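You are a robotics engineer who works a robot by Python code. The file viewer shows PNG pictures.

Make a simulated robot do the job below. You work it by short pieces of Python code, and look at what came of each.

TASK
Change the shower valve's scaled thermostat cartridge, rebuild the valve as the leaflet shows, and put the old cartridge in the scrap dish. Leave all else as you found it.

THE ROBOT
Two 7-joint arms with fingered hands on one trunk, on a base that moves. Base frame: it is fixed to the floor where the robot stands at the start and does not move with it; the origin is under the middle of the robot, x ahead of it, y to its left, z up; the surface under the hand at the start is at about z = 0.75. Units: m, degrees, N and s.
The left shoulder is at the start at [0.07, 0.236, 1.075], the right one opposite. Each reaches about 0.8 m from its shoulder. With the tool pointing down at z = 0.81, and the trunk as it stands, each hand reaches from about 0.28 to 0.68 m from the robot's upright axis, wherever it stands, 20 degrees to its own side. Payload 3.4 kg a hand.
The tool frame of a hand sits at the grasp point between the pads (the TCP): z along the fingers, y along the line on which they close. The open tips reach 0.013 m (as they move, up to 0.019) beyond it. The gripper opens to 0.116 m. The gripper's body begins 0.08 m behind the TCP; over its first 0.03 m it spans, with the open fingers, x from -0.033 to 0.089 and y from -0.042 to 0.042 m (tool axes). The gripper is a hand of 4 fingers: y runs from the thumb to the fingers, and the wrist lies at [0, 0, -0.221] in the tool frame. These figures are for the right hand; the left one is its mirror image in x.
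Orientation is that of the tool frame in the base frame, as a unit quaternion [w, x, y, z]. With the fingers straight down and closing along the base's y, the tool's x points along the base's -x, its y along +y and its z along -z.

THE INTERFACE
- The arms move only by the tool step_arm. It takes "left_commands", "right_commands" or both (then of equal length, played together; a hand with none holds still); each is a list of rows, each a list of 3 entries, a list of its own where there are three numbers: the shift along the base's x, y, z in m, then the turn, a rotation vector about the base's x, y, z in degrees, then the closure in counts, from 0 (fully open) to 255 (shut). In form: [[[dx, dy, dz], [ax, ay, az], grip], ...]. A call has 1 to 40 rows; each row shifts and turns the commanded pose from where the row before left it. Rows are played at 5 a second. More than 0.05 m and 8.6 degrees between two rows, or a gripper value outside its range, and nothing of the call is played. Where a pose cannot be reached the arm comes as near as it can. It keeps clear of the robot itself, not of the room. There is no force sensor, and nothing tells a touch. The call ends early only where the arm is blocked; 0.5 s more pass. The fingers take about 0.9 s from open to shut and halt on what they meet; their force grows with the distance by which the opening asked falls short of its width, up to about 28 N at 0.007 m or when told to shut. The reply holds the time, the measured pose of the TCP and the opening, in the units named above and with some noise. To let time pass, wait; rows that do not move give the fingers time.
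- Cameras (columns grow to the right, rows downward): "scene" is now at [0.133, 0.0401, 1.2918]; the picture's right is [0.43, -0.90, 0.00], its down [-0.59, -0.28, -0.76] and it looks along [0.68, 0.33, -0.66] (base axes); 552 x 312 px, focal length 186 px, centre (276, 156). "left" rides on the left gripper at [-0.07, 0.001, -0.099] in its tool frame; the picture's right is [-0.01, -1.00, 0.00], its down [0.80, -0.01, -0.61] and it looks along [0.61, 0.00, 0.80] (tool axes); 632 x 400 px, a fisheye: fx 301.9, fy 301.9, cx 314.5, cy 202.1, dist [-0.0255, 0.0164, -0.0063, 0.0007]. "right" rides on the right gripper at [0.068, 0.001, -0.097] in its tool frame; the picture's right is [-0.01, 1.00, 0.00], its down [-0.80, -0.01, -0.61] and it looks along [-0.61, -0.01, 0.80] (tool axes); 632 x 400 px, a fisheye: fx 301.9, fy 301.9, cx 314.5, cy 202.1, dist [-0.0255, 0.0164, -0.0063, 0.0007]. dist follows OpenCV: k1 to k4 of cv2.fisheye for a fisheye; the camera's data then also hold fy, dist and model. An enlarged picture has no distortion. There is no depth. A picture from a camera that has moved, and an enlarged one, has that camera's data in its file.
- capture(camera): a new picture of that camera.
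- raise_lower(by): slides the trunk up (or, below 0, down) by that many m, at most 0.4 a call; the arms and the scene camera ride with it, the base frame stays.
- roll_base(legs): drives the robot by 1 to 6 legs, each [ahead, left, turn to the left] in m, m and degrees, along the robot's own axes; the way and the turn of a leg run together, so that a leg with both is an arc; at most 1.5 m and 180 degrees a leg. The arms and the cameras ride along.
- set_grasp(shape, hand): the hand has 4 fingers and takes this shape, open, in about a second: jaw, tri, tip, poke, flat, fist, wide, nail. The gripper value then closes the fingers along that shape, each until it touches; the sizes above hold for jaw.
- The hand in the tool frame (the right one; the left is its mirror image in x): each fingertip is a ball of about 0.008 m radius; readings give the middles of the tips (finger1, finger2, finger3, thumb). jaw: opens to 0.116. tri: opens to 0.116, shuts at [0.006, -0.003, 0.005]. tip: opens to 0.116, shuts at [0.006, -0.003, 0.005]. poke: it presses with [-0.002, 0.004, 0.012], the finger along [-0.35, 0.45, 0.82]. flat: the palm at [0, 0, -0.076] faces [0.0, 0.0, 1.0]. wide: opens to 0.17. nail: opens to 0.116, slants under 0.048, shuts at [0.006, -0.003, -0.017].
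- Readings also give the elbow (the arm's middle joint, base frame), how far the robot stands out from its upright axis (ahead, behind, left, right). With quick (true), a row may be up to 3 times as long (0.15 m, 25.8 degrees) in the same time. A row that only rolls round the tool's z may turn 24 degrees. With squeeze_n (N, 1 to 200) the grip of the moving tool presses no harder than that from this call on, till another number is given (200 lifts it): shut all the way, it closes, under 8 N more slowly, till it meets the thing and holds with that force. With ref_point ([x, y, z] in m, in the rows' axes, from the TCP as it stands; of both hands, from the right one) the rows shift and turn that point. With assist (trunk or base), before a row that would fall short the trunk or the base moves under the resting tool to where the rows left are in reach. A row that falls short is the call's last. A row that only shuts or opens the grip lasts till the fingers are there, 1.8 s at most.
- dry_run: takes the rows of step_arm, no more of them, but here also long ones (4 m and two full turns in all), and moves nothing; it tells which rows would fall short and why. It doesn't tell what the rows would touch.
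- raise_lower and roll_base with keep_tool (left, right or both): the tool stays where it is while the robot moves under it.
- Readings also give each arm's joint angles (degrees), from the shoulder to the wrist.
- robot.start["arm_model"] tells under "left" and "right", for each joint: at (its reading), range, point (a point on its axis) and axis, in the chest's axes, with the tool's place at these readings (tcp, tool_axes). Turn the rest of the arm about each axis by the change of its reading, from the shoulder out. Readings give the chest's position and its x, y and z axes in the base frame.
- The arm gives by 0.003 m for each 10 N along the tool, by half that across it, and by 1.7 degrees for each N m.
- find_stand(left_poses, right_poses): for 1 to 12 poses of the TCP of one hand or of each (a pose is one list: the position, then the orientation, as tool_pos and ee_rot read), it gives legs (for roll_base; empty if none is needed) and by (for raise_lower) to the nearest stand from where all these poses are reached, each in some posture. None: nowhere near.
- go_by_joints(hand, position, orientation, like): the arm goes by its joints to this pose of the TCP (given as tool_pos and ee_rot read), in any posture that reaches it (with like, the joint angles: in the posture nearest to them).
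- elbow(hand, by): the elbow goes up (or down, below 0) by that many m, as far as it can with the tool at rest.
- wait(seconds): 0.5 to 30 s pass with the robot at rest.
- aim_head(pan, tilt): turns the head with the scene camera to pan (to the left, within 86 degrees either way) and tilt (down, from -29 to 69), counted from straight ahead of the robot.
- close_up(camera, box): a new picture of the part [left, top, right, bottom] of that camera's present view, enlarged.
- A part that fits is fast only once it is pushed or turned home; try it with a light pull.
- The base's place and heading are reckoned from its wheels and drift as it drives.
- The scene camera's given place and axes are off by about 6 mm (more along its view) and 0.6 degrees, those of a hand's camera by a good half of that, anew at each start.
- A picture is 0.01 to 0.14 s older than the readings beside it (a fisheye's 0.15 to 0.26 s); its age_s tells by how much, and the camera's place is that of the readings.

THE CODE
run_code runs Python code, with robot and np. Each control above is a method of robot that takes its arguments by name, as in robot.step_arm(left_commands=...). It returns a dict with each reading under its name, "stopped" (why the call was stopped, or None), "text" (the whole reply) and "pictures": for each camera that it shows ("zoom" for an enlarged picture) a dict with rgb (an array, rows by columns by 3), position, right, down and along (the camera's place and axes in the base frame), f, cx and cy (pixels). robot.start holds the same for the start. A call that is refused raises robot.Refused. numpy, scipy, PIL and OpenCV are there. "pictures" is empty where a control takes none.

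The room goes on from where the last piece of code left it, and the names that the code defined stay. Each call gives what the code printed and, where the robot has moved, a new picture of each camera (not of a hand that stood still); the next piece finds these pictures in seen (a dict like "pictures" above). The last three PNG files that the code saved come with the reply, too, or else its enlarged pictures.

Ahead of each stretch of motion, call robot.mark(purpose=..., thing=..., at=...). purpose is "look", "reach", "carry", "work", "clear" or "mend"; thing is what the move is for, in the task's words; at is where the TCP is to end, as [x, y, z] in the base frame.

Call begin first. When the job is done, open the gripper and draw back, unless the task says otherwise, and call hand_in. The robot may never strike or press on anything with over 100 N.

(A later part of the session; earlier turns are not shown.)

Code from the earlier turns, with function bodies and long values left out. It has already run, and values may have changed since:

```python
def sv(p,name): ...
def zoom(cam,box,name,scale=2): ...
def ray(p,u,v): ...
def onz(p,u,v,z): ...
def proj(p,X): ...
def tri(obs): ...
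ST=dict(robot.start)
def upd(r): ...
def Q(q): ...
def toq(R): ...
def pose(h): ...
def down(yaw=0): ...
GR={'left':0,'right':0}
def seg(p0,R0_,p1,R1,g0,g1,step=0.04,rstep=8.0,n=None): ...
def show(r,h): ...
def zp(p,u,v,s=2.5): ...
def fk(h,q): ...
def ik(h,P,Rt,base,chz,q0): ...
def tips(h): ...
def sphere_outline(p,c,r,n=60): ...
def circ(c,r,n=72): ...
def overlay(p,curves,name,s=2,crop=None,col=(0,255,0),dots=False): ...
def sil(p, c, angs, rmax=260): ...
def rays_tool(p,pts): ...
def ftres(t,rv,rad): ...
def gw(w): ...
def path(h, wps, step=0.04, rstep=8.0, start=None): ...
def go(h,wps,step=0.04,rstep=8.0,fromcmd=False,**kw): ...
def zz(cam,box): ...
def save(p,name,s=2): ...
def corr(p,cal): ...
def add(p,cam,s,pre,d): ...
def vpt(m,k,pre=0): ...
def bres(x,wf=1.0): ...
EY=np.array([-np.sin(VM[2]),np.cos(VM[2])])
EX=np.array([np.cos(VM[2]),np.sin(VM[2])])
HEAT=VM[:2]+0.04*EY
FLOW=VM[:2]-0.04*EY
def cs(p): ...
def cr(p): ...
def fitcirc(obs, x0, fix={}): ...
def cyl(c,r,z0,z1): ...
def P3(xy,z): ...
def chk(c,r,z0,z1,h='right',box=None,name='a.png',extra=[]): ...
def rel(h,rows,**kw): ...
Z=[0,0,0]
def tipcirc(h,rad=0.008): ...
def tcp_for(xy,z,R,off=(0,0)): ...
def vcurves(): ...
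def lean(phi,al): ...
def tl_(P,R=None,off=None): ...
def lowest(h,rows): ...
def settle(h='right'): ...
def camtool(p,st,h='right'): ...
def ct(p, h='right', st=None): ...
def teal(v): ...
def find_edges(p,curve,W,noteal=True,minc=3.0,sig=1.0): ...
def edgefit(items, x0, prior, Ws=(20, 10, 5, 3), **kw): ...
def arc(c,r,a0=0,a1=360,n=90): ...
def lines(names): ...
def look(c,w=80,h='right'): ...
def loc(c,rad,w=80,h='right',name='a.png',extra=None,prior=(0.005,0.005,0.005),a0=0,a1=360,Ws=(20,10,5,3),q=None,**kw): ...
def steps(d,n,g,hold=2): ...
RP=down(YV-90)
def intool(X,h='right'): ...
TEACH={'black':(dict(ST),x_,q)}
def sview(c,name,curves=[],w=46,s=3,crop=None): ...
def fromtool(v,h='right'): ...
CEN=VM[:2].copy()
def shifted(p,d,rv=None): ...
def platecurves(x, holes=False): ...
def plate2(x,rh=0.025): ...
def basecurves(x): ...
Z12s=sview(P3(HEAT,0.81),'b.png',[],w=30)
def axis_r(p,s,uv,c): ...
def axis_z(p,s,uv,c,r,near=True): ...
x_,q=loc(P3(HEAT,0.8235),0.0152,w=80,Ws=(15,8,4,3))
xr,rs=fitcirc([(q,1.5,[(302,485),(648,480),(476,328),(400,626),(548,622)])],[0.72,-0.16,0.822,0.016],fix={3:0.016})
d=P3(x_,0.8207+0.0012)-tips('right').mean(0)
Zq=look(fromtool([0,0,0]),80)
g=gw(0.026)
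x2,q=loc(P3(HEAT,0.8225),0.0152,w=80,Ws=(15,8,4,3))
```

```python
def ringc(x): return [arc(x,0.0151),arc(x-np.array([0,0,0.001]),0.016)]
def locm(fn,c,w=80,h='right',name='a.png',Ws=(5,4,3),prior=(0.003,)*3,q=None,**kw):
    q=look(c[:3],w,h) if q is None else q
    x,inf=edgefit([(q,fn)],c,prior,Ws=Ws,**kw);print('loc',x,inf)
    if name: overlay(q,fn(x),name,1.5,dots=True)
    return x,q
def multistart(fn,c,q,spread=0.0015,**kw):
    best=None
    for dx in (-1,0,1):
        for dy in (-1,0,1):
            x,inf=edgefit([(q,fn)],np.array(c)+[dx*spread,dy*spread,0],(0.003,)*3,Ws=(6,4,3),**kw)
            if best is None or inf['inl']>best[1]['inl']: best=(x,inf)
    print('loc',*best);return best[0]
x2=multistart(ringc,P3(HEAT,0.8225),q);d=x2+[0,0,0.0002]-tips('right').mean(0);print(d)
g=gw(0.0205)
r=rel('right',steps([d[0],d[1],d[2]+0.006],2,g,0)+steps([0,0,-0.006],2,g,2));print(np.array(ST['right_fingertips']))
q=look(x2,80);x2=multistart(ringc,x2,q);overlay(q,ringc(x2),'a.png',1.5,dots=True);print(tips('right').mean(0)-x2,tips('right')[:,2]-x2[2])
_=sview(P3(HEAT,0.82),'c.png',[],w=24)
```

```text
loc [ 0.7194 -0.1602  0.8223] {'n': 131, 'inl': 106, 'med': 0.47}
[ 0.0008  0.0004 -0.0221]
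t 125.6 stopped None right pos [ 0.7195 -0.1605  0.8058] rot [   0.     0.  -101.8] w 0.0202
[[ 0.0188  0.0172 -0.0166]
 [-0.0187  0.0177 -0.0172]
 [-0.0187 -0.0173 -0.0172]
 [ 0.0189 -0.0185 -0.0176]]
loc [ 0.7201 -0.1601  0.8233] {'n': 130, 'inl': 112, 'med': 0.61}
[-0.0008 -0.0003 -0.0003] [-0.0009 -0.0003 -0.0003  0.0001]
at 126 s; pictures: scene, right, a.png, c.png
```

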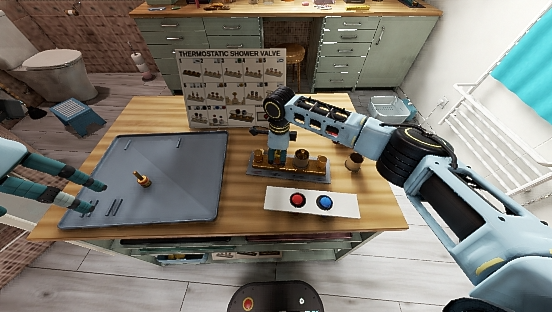

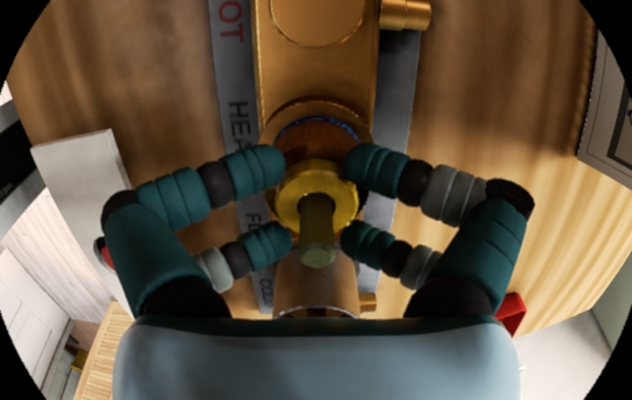

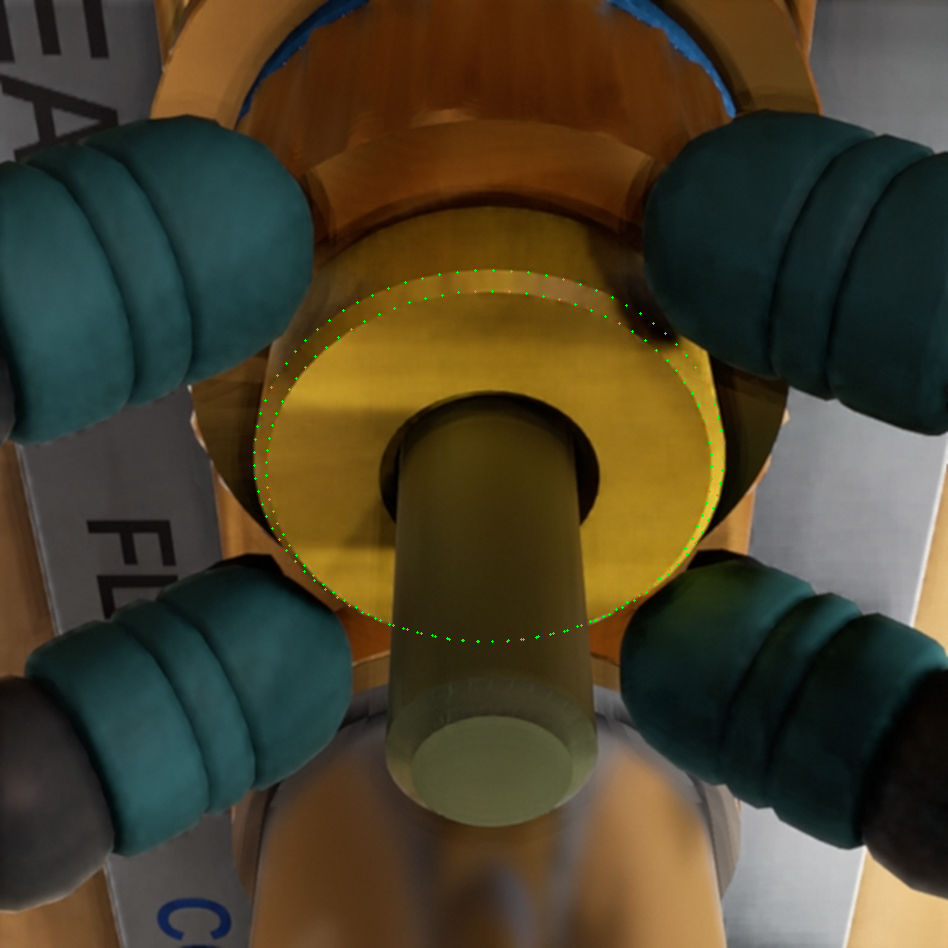

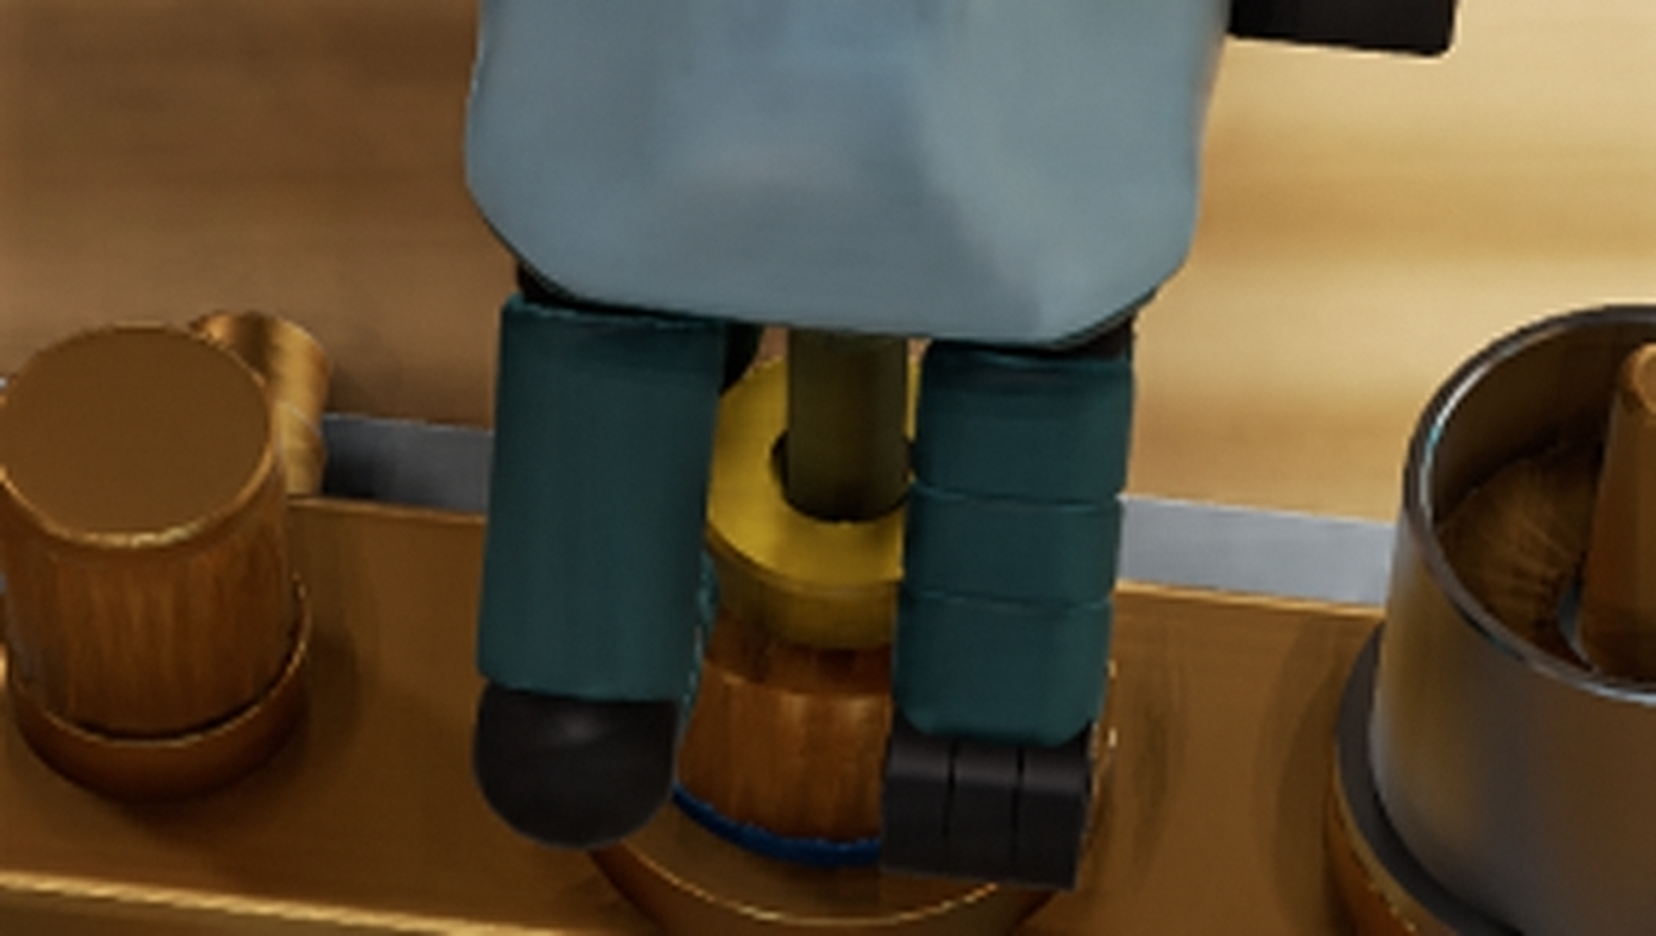

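```python
r=rel('right',[[[0.0004,0.0002,-0.0008],Z,g],[Z,Z,255],[Z,Z,255]],squeeze_n=10)
print(np.array(ST['right_fingertips']));tipcirc('right')
q=look(x2,80);x2=multistart(ringc,x2,q);overlay(q,ringc(x2),'a.png',1.5,dots=True);print(tips('right').mean(0)-x2,intool(x2));TEACH['ring']=(dict(ST),x2,q)
robot.mark(purpose='work',thing='stop ring',at=P3(HEAT,0.85).tolist())
r=rel('right',steps([-0.0005,0,0.006],4,255,1));print(np.array(ST['right_fingertips']))
Zq=look(fromtool([0,0,-0.017]),80);save(Zq,'b.png',1.5)
_=sview(P3(HEAT,0.82),'c.png',[],w=24)
```

```text
t 126.8 stopped None right pos [ 0.7187 -0.1591  0.8044] rot [   0.     0.  -101.9] w 0.0105
[[ 0.019   0.0114 -0.0193]
 [-0.0182  0.0152 -0.0188]
 [-0.0188 -0.0132 -0.0185]
 [ 0.0193 -0.0109 -0.0187]]
tips centre [ 0.7189 -0.1599] r 0.0148 res [-0.2  0.2 -0.2  0.2] z [0.8237 0.8232 0.8229 0.8231]
loc [ 0.7201 -0.1584  0.8252] {'n': 73, 'inl': 48, 'med': 0.73}
[-0.0008 -0.0005 -0.002 ] [ 0.001   0.0013 -0.0208]
t 128.5 stopped None right pos [ 0.7185 -0.1596  0.8111] rot [   0.     0.  -101.9] w 0.0001
[[ 0.0196  0.0057 -0.0192]
 [-0.0189  0.0077 -0.0201]
 [-0.0197 -0.0075 -0.0193]
 [ 0.0187 -0.0066 -0.0193]]
at 128 s; pictures: scene, right, a.png, b.png, c.png
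```

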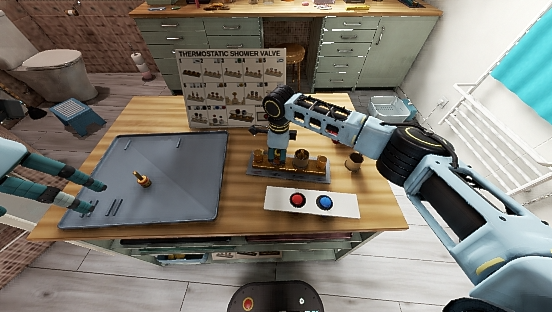

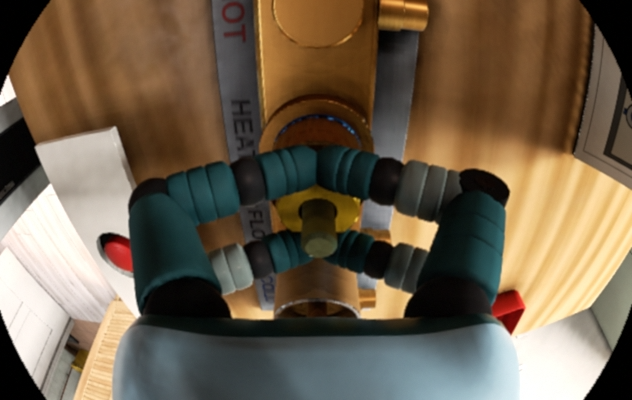

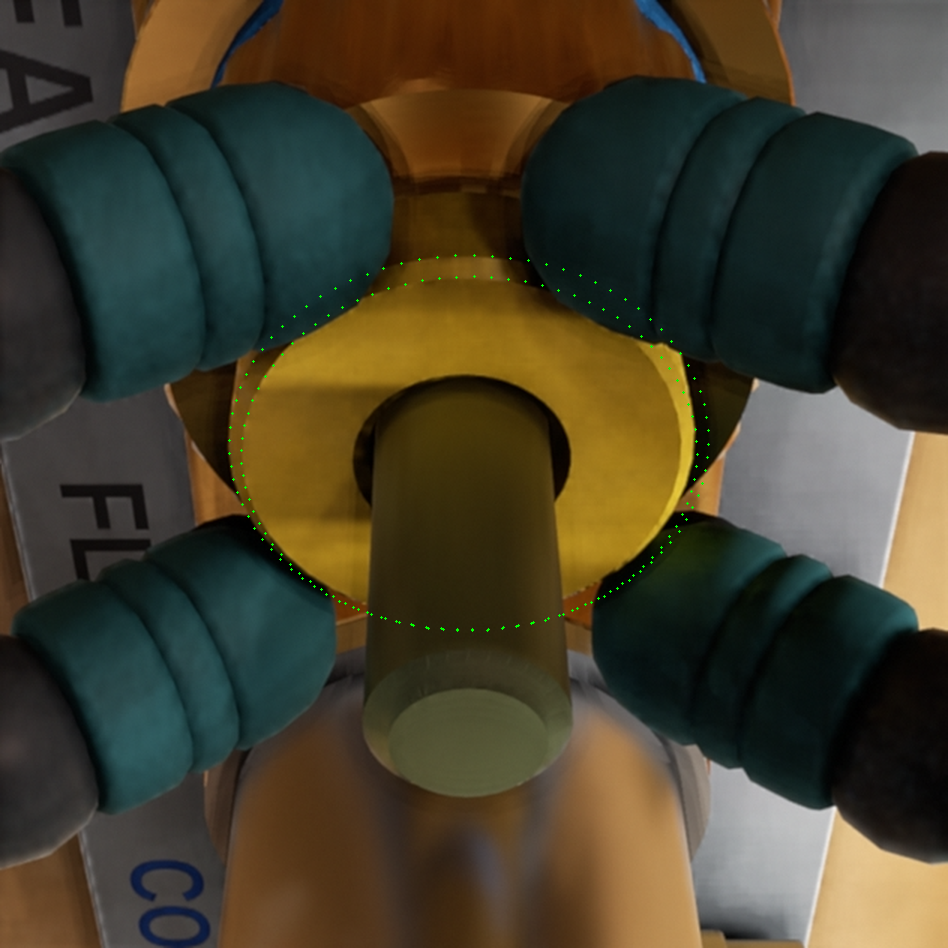

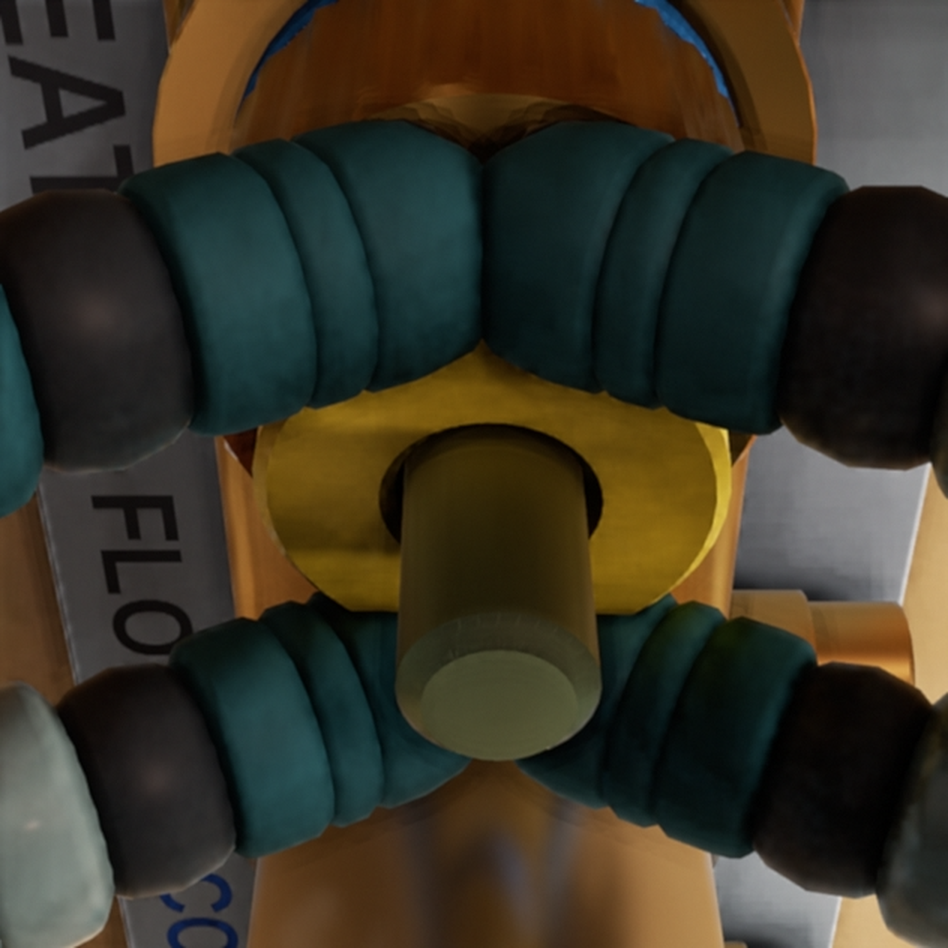

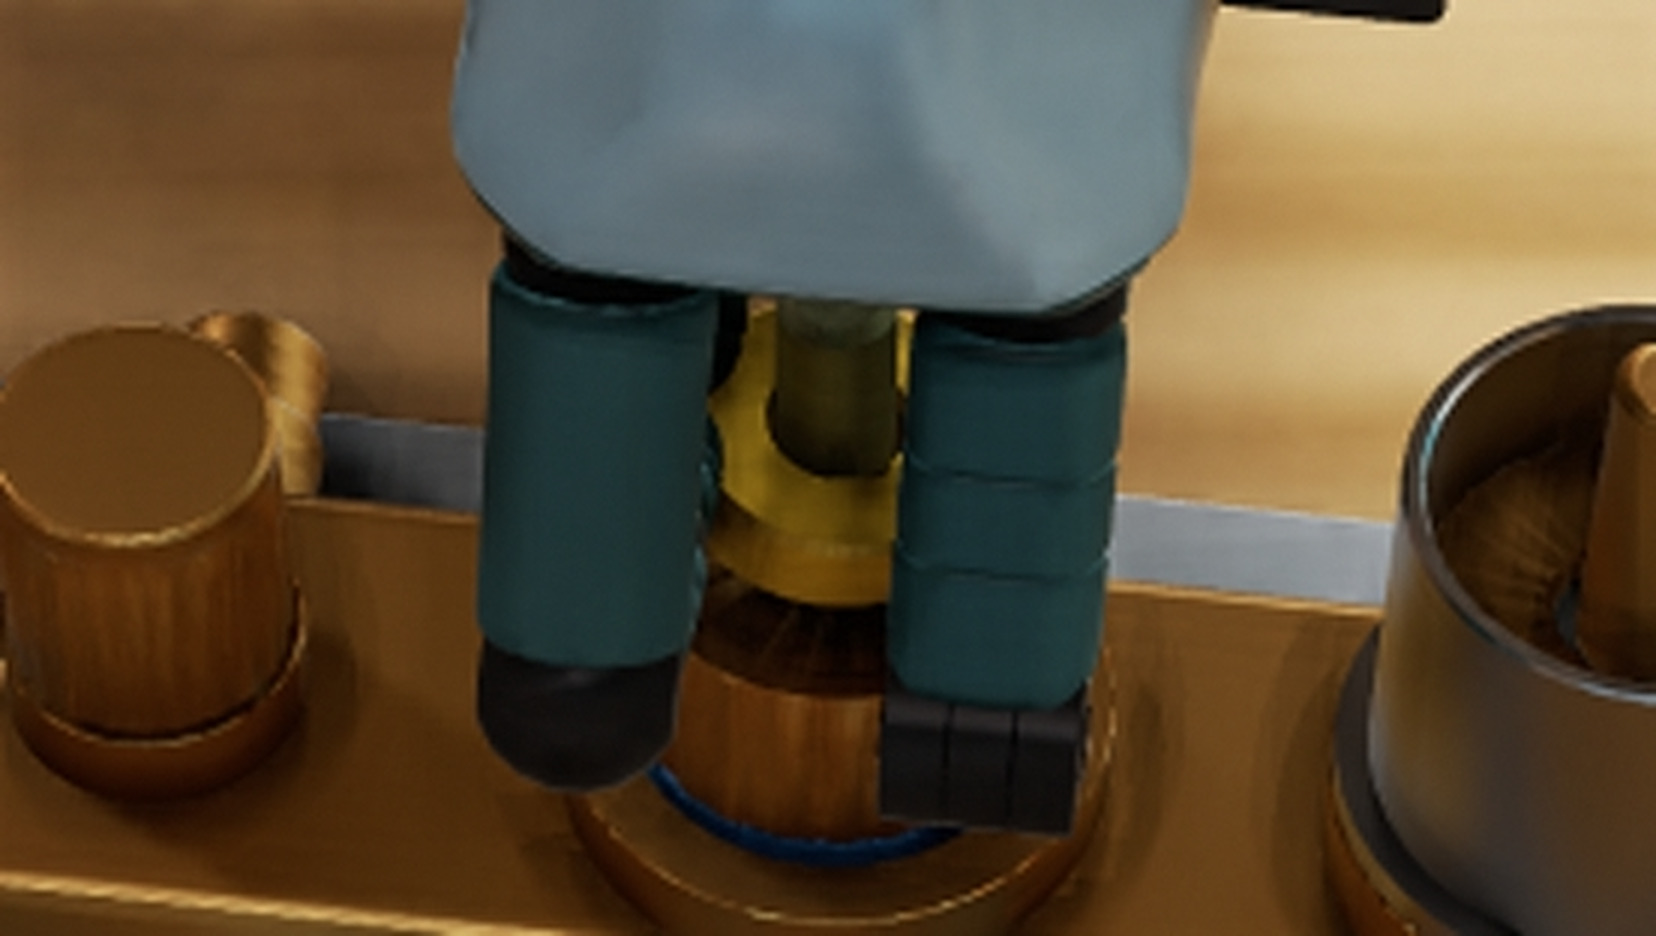

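```python
COLD=CEN-0.112*EY;print(COLD)
robot.mark(purpose='carry',thing='stop ring',at=P3(COLD,0.807).tolist())
p,R=pose('right')
r=go('right',[(p+[0,0,0.018],RP,None,3),(p+[0,0,0.046],RP,None,3),(P3(FLOW,0.86),RP,None,3),(P3(COLD+0.01*EY,0.852),RP,None,3),(P3(COLD,0.835),RP,None,2),(P3(COLD,0.818),RP,None,2),(P3(COLD,0.818),RP,None,2)],squeeze_n=6)
print(np.array(ST['right_fingertips']))
Zq=look(fromtool([0,0,-0.01]),110);overlay(Zq,[arc(P3(COLD,0.815),0.015),arc(fromtool([0,0,-0.0183]),0.0151)],'b.png',1.5,dots=True)
Zs=sview(P3(COLD,0.82),'c.png',[arc(P3(COLD,0.815),0.015),arc(fromtool([0,0,-0.0078]),0.016)],w=24)
```

```text
[ 0.6879 -0.3091]
t 132.2 stopped None right pos [ 0.6882 -0.3093  0.8159] rot [   0.     0.1 -101.9] w 0.0001
   err mm [ 0.3 -0.2 -2.1] rows 18 chest [0.1871, -0.1117, 1.1251]
[[ 0.0184  0.0048 -0.0182]
 [-0.0199  0.0077 -0.0189]
 [-0.0199 -0.0058 -0.0185]
 [ 0.0197 -0.0054 -0.0179]]
at 132 s; pictures: scene, right, b.png, c.png
```

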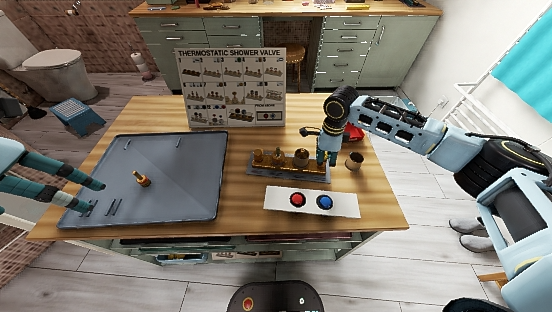

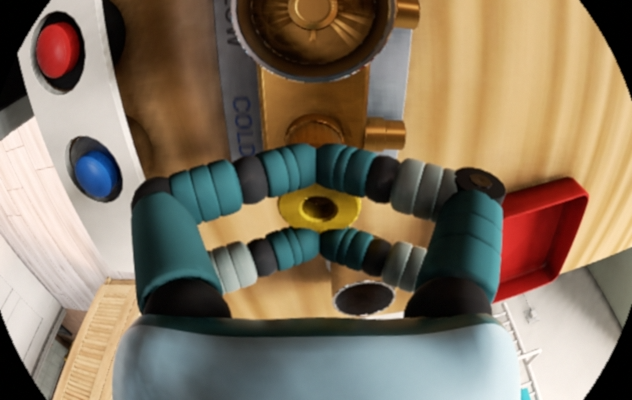

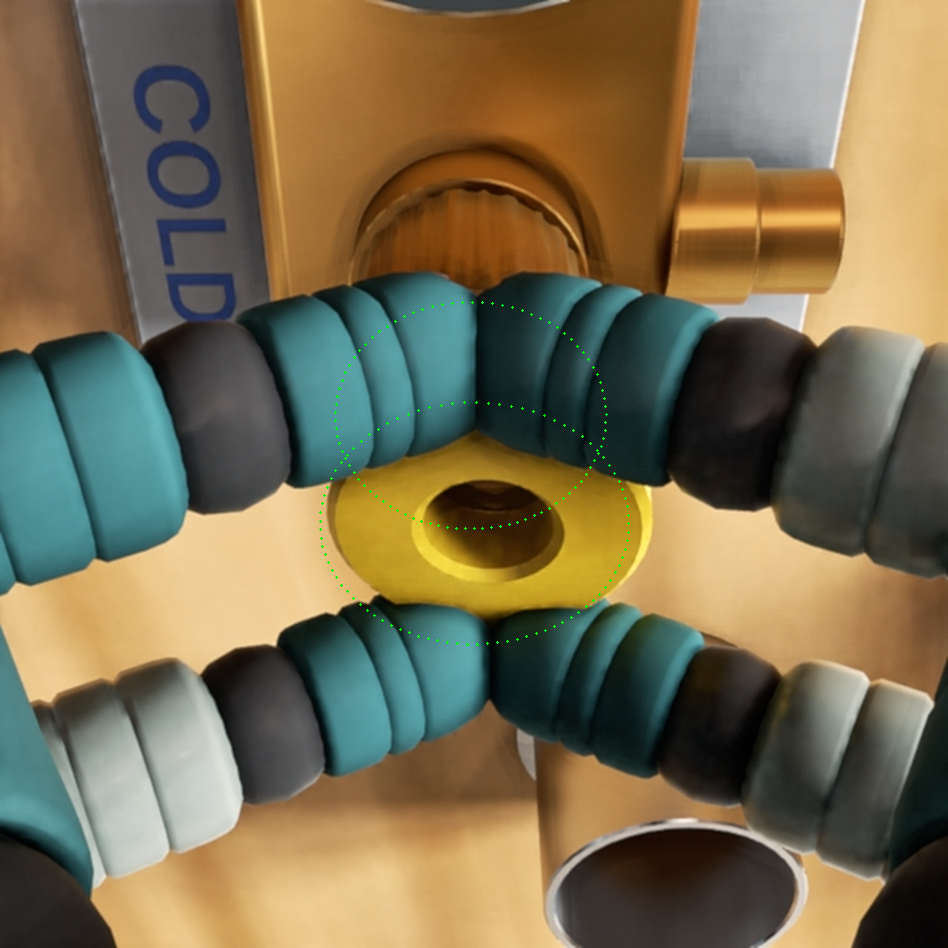

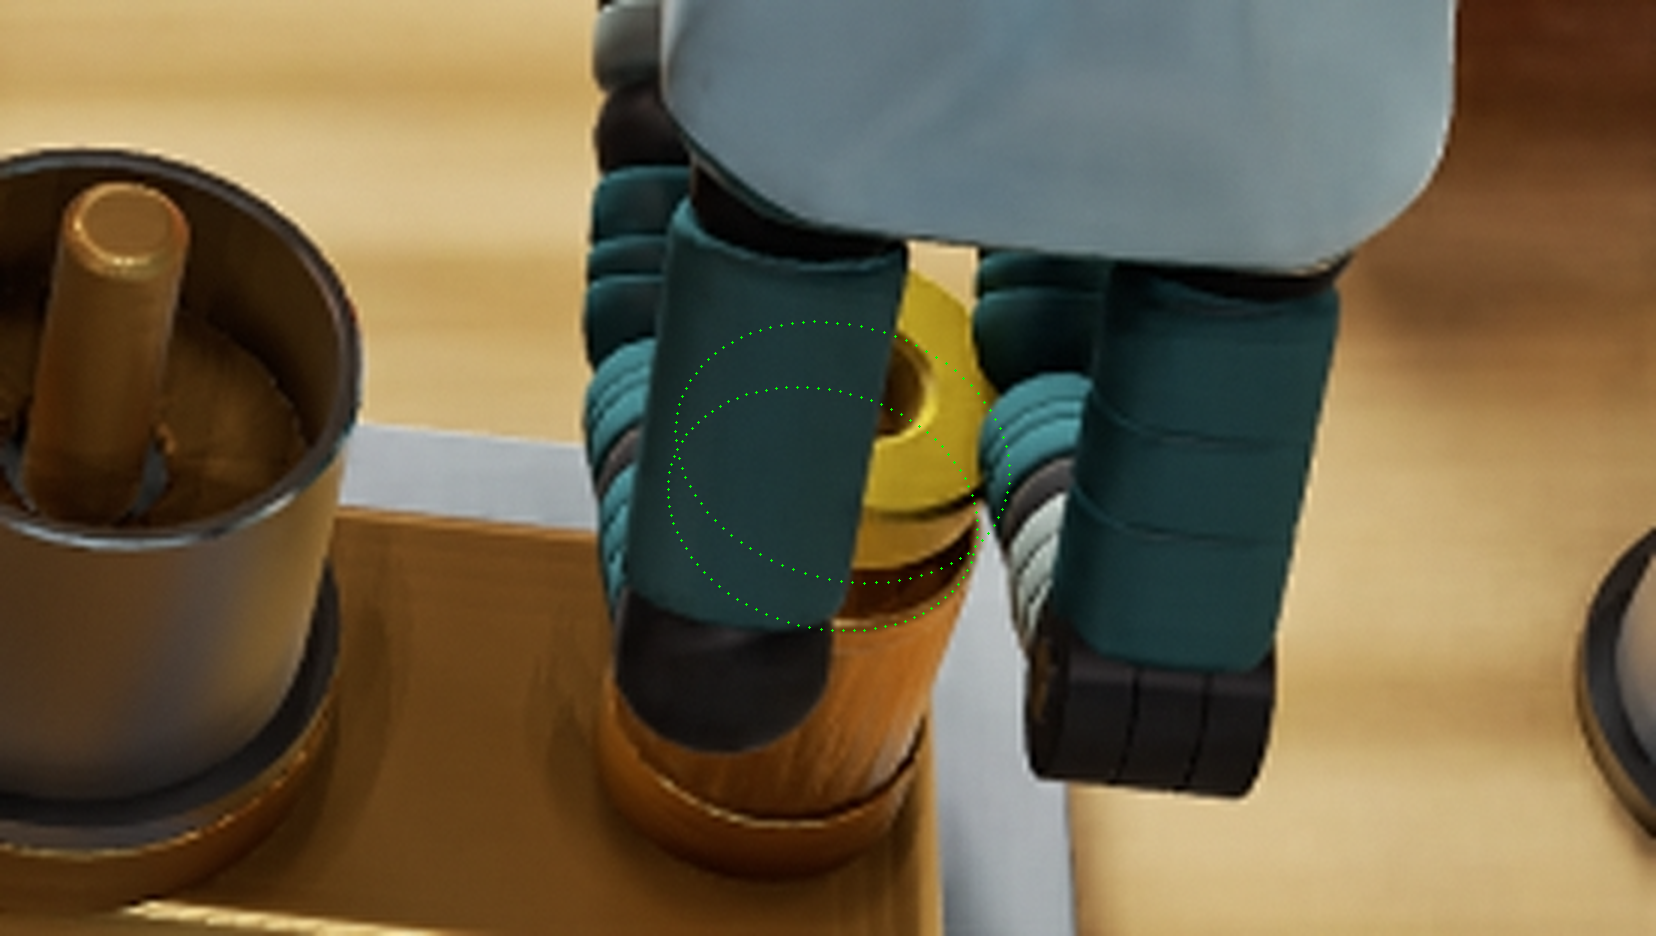

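```python
r=rel('right',steps([-0.0013,0.0003,-0.0095],3,255,1)+[[Z,Z,gw(0.03)],[Z,Z,gw(0.03)]]);print(np.array(ST['right_fingertips']))
q=look(fromtool([0,0,-0.017]),80);xr=multistart(ringc,fromtool([0,0.001,-0.018]),q);overlay(q,ringc(xr),'a.png',1.5,dots=True);print(xr[:2]-COLD,intool(xr));PK_R=xr.copy()
```

```text
t 134.1 stopped None right pos [ 0.6867 -0.3082  0.8063] rot [   0.     0.  -101.9] w 0.031
[[ 0.0189  0.0238 -0.0169]
 [-0.0187  0.024  -0.018 ]
 [-0.0189 -0.0223 -0.0178]
 [ 0.0188 -0.0231 -0.0175]]
loc [ 0.6889 -0.3084  0.8267] {'n': 167, 'inl': 162, 'med': 0.47}
[0.001  0.0006] [ 0.0002  0.0022 -0.0204]
at 134 s; pictures: scene, right, a.png
```

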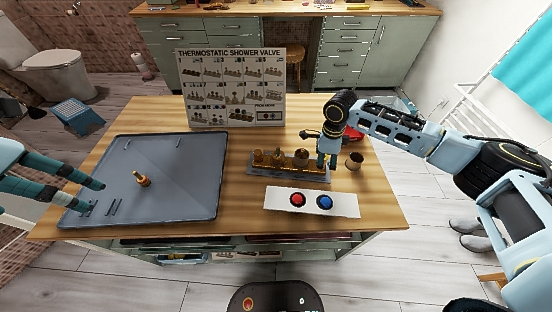

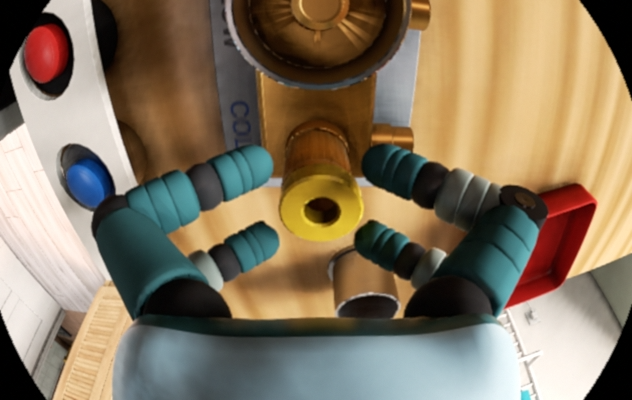

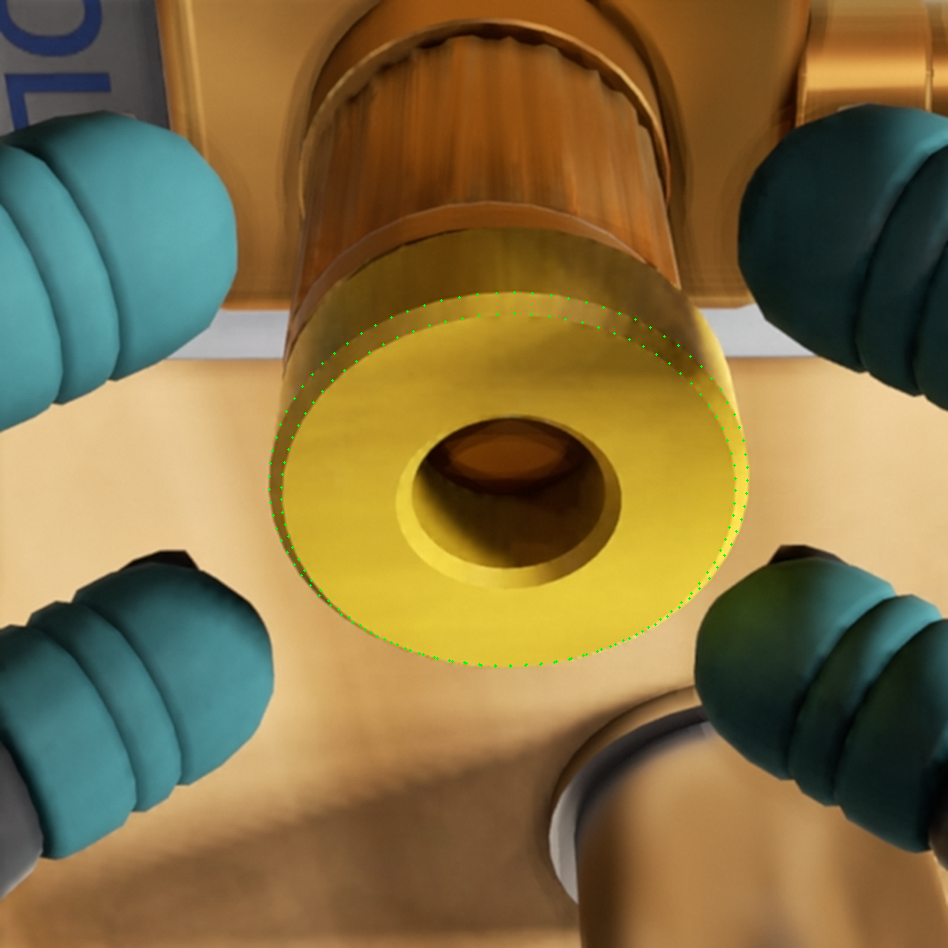

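```python
robot.mark(purpose='clear',thing='stop ring',at=P3(COLD,0.875).tolist())
p,R=pose('right')
r=go('right',[(p+[0,0,0.025],RP,None,2),([0.692,-0.29,0.878],RP,None,2)])
r=upd(robot.set_grasp(shape='jaw',hand='right'));GR['right']=0
Y0=-190
robot.mark(purpose='reach',thing='cartridge nut',at=P3(HEAT,0.809).tolist())
wps=[(P3(HEAT,0.88),down(Y0),gw(0.042)),(P3(HEAT,0.838),down(Y0),None,3),(P3(HEAT,0.838),down(Y0),None,2)]
print(robot.dry_run(right_commands=path('right',wps)[0])['text'])
r=go('right',wps);print(ST['right_joint angles'],[l for l in r['text'].split('\n') if 'allow' in l])
Z13=look(P3(HEAT,0.815),85);overlay(Z13,[arc(P3(HEAT,0.812),0.022),arc(P3(HEAT,0.847),0.0045)],'a.png',1.5,dots=True)
```

```text
t 135.4 stopped None right pos [ 0.6931 -0.2911  0.8788] rot [   0.     0.1 -102.3] w 0.0303
   err mm [ 1.1 -1.1  0.8] rows 4 chest [0.1872, -0.1124, 1.1267]
every row is in reach
right fingertips at the last pose, as now bent (base frame): [[0.726, -0.225, 0.833], [0.689, -0.218, 0.833], [0.711, -0.094, 0.833], [0.749, -0.099, 0.833]]
t 139.6 stopped None right pos [ 0.7179 -0.1598  0.8367] rot [ -0.2   0.7 170. ] w 0.0411
   err mm [-2.   0.7 -1.3] rows 16 chest [0.1863, -0.1119, 1.123]
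[73.7, 11.0, -76.5, 68.2, 70.9, -93.5, 152.7] ["right joints allow a turn about the tool's z of: [20.0, -320.0]"]
at 140 s; pictures: scene, right, a.png
```

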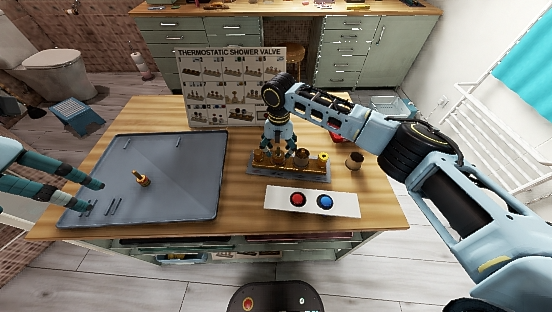

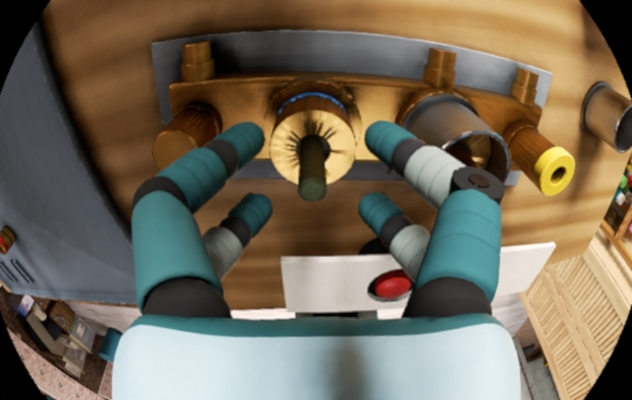

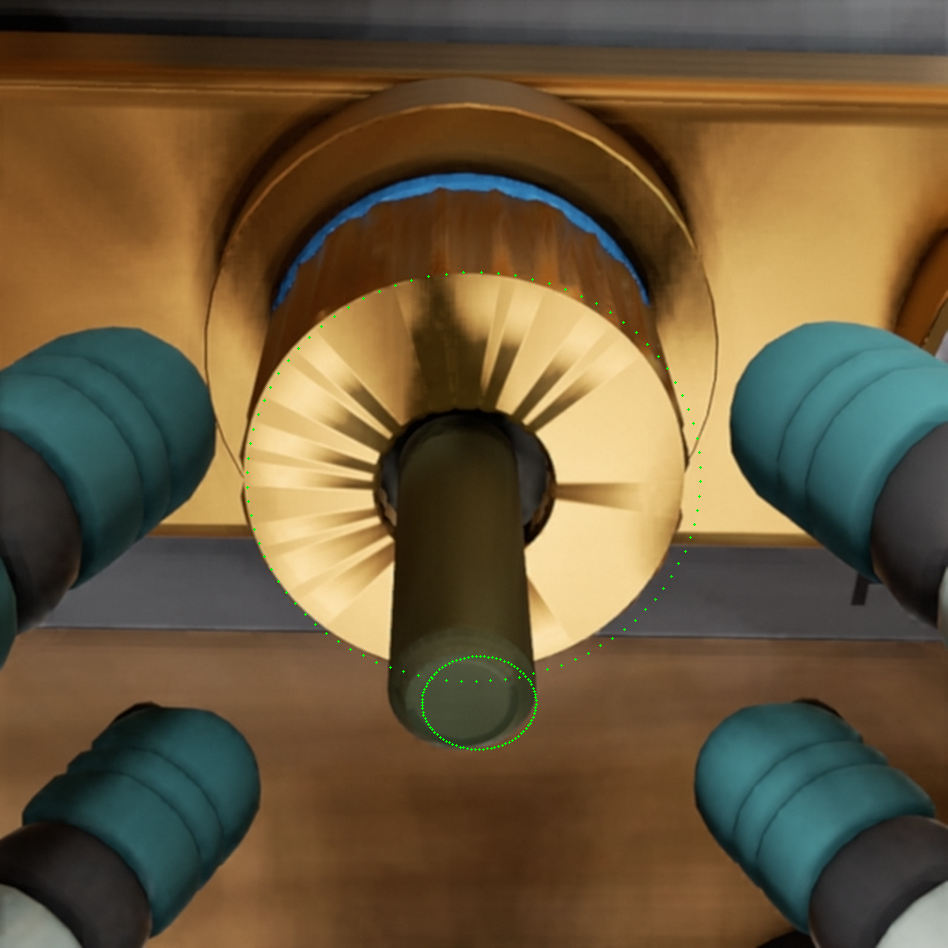

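```python
def nutc(x): return [arc(x,0.0212)]
xn=multistart(nutc,P3(HEAT,0.812),Z13,spread=0.001);d=xn+[0,0,-0.008]-tips('right').mean(0);print(d);g=GR['right']
p,R=pose('right');rv=(down(Y0)*R.inv()).as_rotvec(degrees=True)
rows=[[[d[0]/2,d[1]/2,(d[2]+0.008)/2],(rv*0.35).tolist(),g]]*2+steps([0,0,-0.008],2,g,1)+[[Z,Z,255],[Z,Z,255]]
r=rel('right',rows,squeeze_n=20);print(np.array(ST['right_fingertips']));tipcirc('right')
q=look(xn,85);xn=multistart(nutc,xn,q,spread=0.001);print(intool(xn));overlay(q,nutc(xn),'a.png',1.5,dots=True);TEACH['nut']=(dict(ST),xn,q)
s0=sview(P3(HEAT,0.805),'b.png',[arc(P3(HEAT,0.8117),0.0213),arc(P3(HEAT,0.7874),0.0213)],w=24,s=2)
```

```text
loc [ 0.7211 -0.1596  0.8127] {'n': 81, 'inl': 79, 'med': 0.19}
[ 0.0032  0.     -0.0269]
t 142.7 stopped None right pos [ 0.721  -0.1597  0.8103] rot [ -0.   -0.  169.9] w 0.0226
[[ 0.0194  0.0174  0.0032]
 [-0.0194  0.0216  0.0042]
 [-0.0185 -0.0194  0.0044]
 [ 0.0191 -0.0144  0.0043]]
tips centre [ 0.7187 -0.1609] r 0.0186 res [ 0.1 -0.1  0.1 -0.1] z [0.8071 0.8061 0.8059 0.806 ]
loc [ 0.7201 -0.1607  0.8141] {'n': 19, 'inl': 13, 'med': 0.71}
[-0.0007  0.0012 -0.0038]
at 143 s; pictures: scene, right, a.png, b.png
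```

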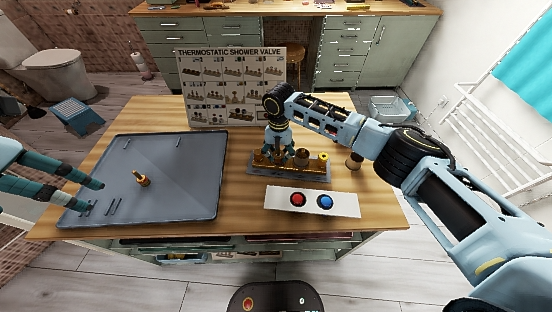

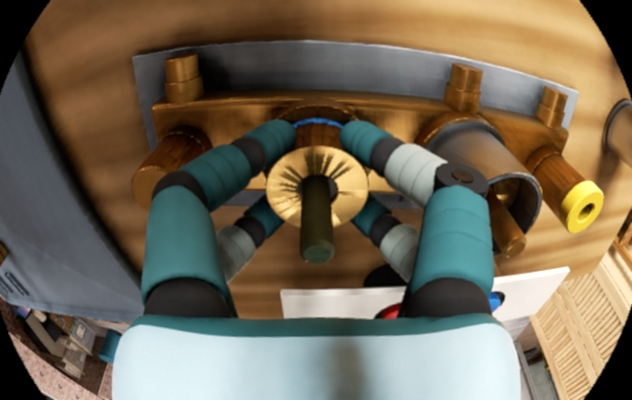

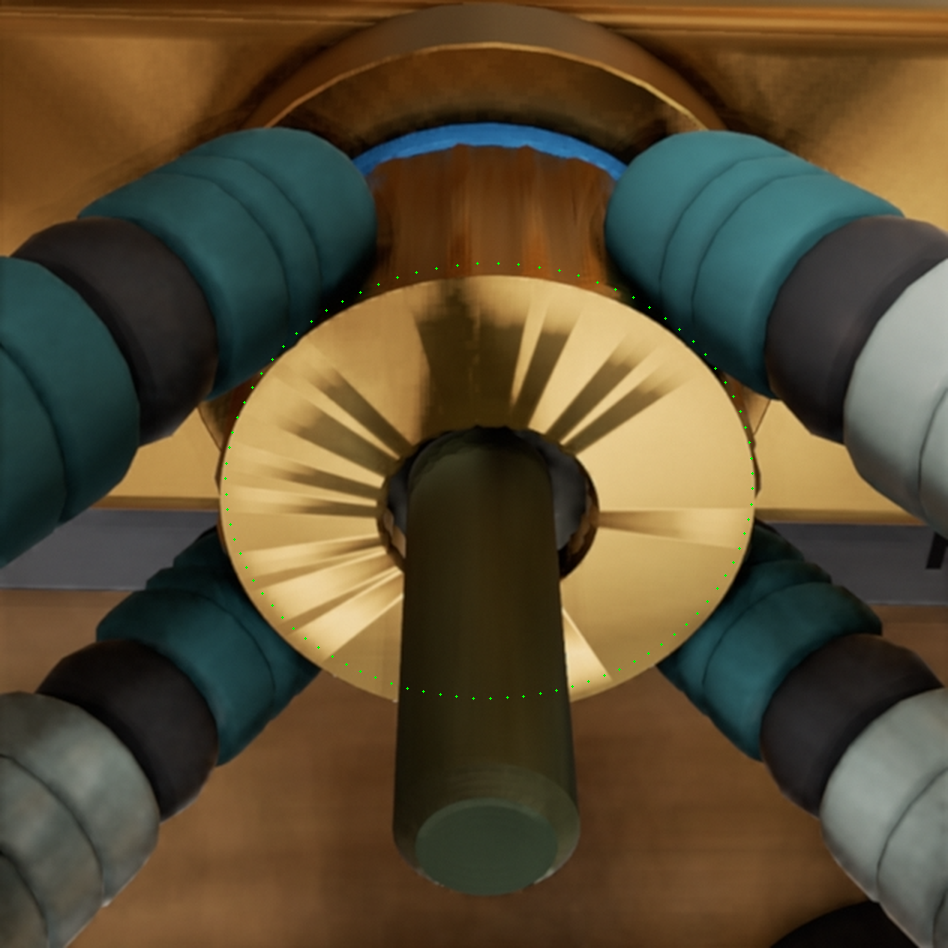

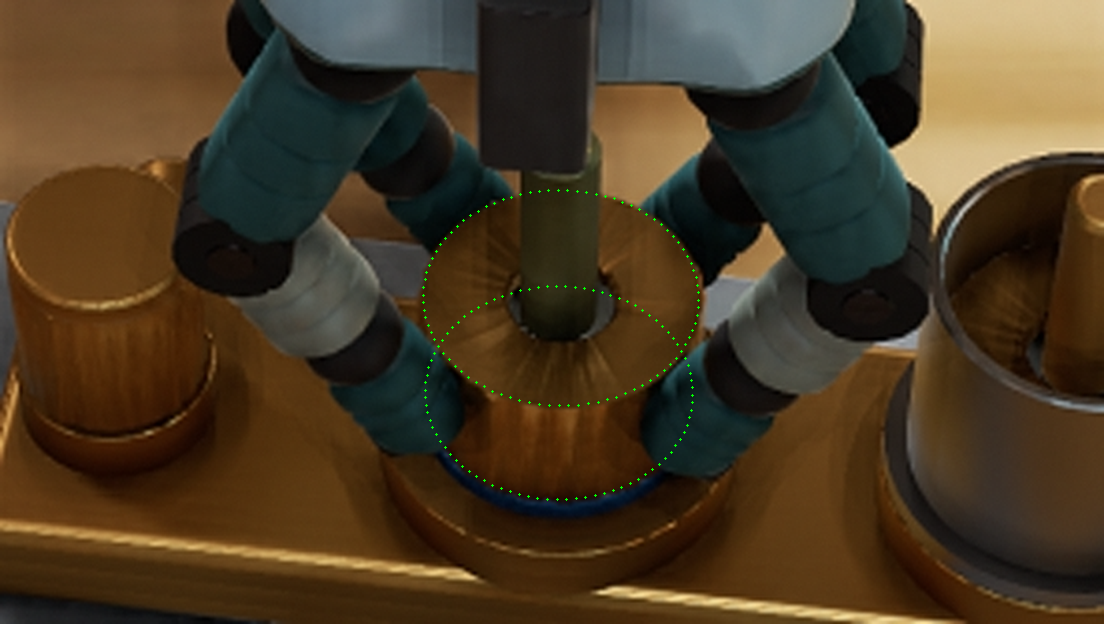

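```python
robot.mark(purpose='work',thing='cartridge nut',at=P3(HEAT,0.812).tolist())
r=rel('right',[[[-0.0008,-0.0004,0],[0,0,6],255]]*2+[[Z,[0,0,12],255]]*4+[[Z,Z,255]]*2)
print(np.array(ST['right_fingertips']));tipcirc('right')
q=look(fromtool([0,0,-0.004]),85);overlay(q,nutc(fromtool([0,0,-0.0038])),'a.png',1.5,dots=True)
s1=sview(P3(HEAT,0.805),'b.png',[arc(P3(HEAT,0.8117),0.0213),arc(P3(HEAT,0.7874),0.0213)],w=24,s=2)
```

```text
t 144.5 stopped None right pos [ 0.7204 -0.1585  0.811 ] rot [  -0.4    0.  -130.2] w 0.0223
[[ 0.0192  0.0166  0.0037]
 [-0.0193  0.0214  0.0037]
 [-0.0185 -0.0194  0.0044]
 [ 0.0202 -0.0151  0.0043]]
tips centre [ 0.7199 -0.1604] r 0.0187 res [-0.5  0.4 -0.4  0.5] z [0.8072 0.8074 0.8067 0.8066]
at 145 s; pictures: scene, right, a.png, b.png
```

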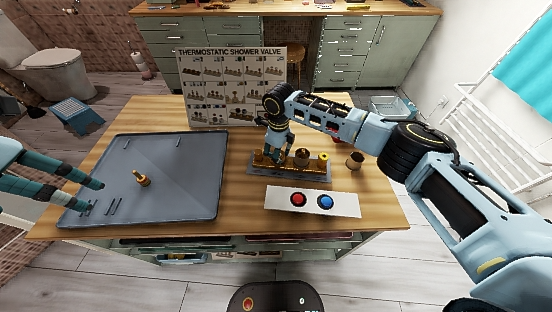

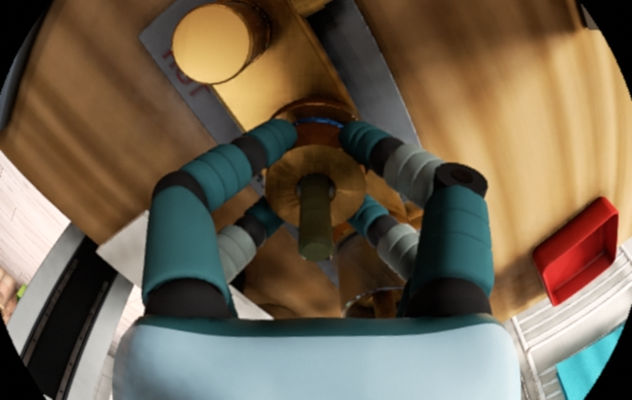

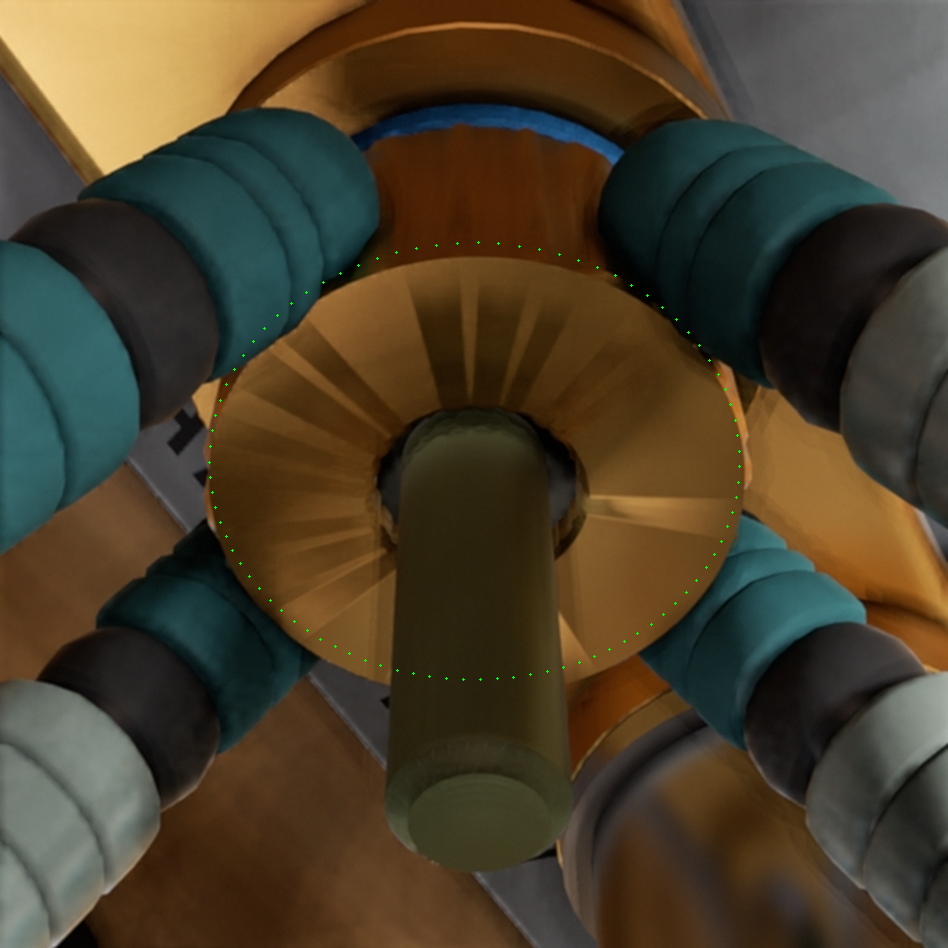

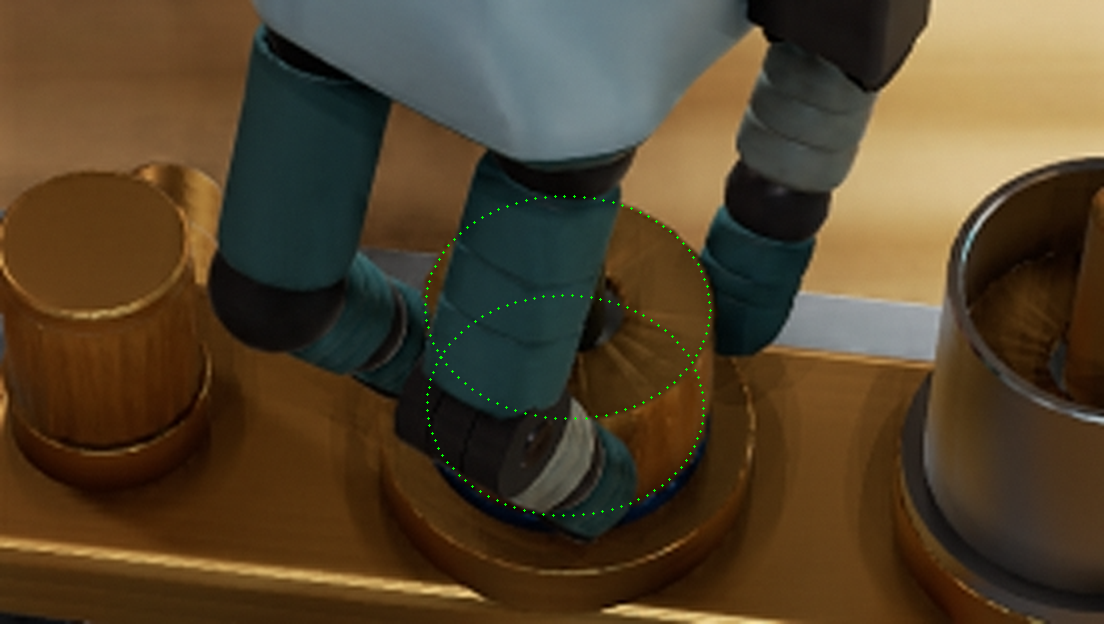

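```python
r=rel('right',[[[0,0,0.0002],[0,0,8],255]]*6+[[Z,[0,0,18],255]]*4+[[Z,Z,255]]*2)
print(np.array(ST['right_fingertips']));tipcirc('right')
q=look(fromtool([0,0,-0.004]),85);overlay(q,nutc(fromtool([0,0,-0.0038])),'a.png',1.5,dots=True)
s2=sview(P3(HEAT,0.805),'b.png',[arc(P3(HEAT,0.8117),0.0213),arc(P3(HEAT,0.7874),0.0213)],w=24,s=2)
```

```text
t 147.5 stopped None right pos [ 0.718  -0.1604  0.8108] rot [ -0.2   0.2 -10. ] w 0.0221
[[ 0.0204  0.0176  0.0039]
 [-0.0193  0.0214  0.0037]
 [-0.0185 -0.0194  0.0044]
 [ 0.0202 -0.0151  0.0043]]
tips centre [ 0.7194 -0.1593] r 0.019 res [ 0. -0.  0. -0.] z [0.8069 0.8069 0.8064 0.8066]
at 148 s; pictures: scene, right, a.png, b.png
```

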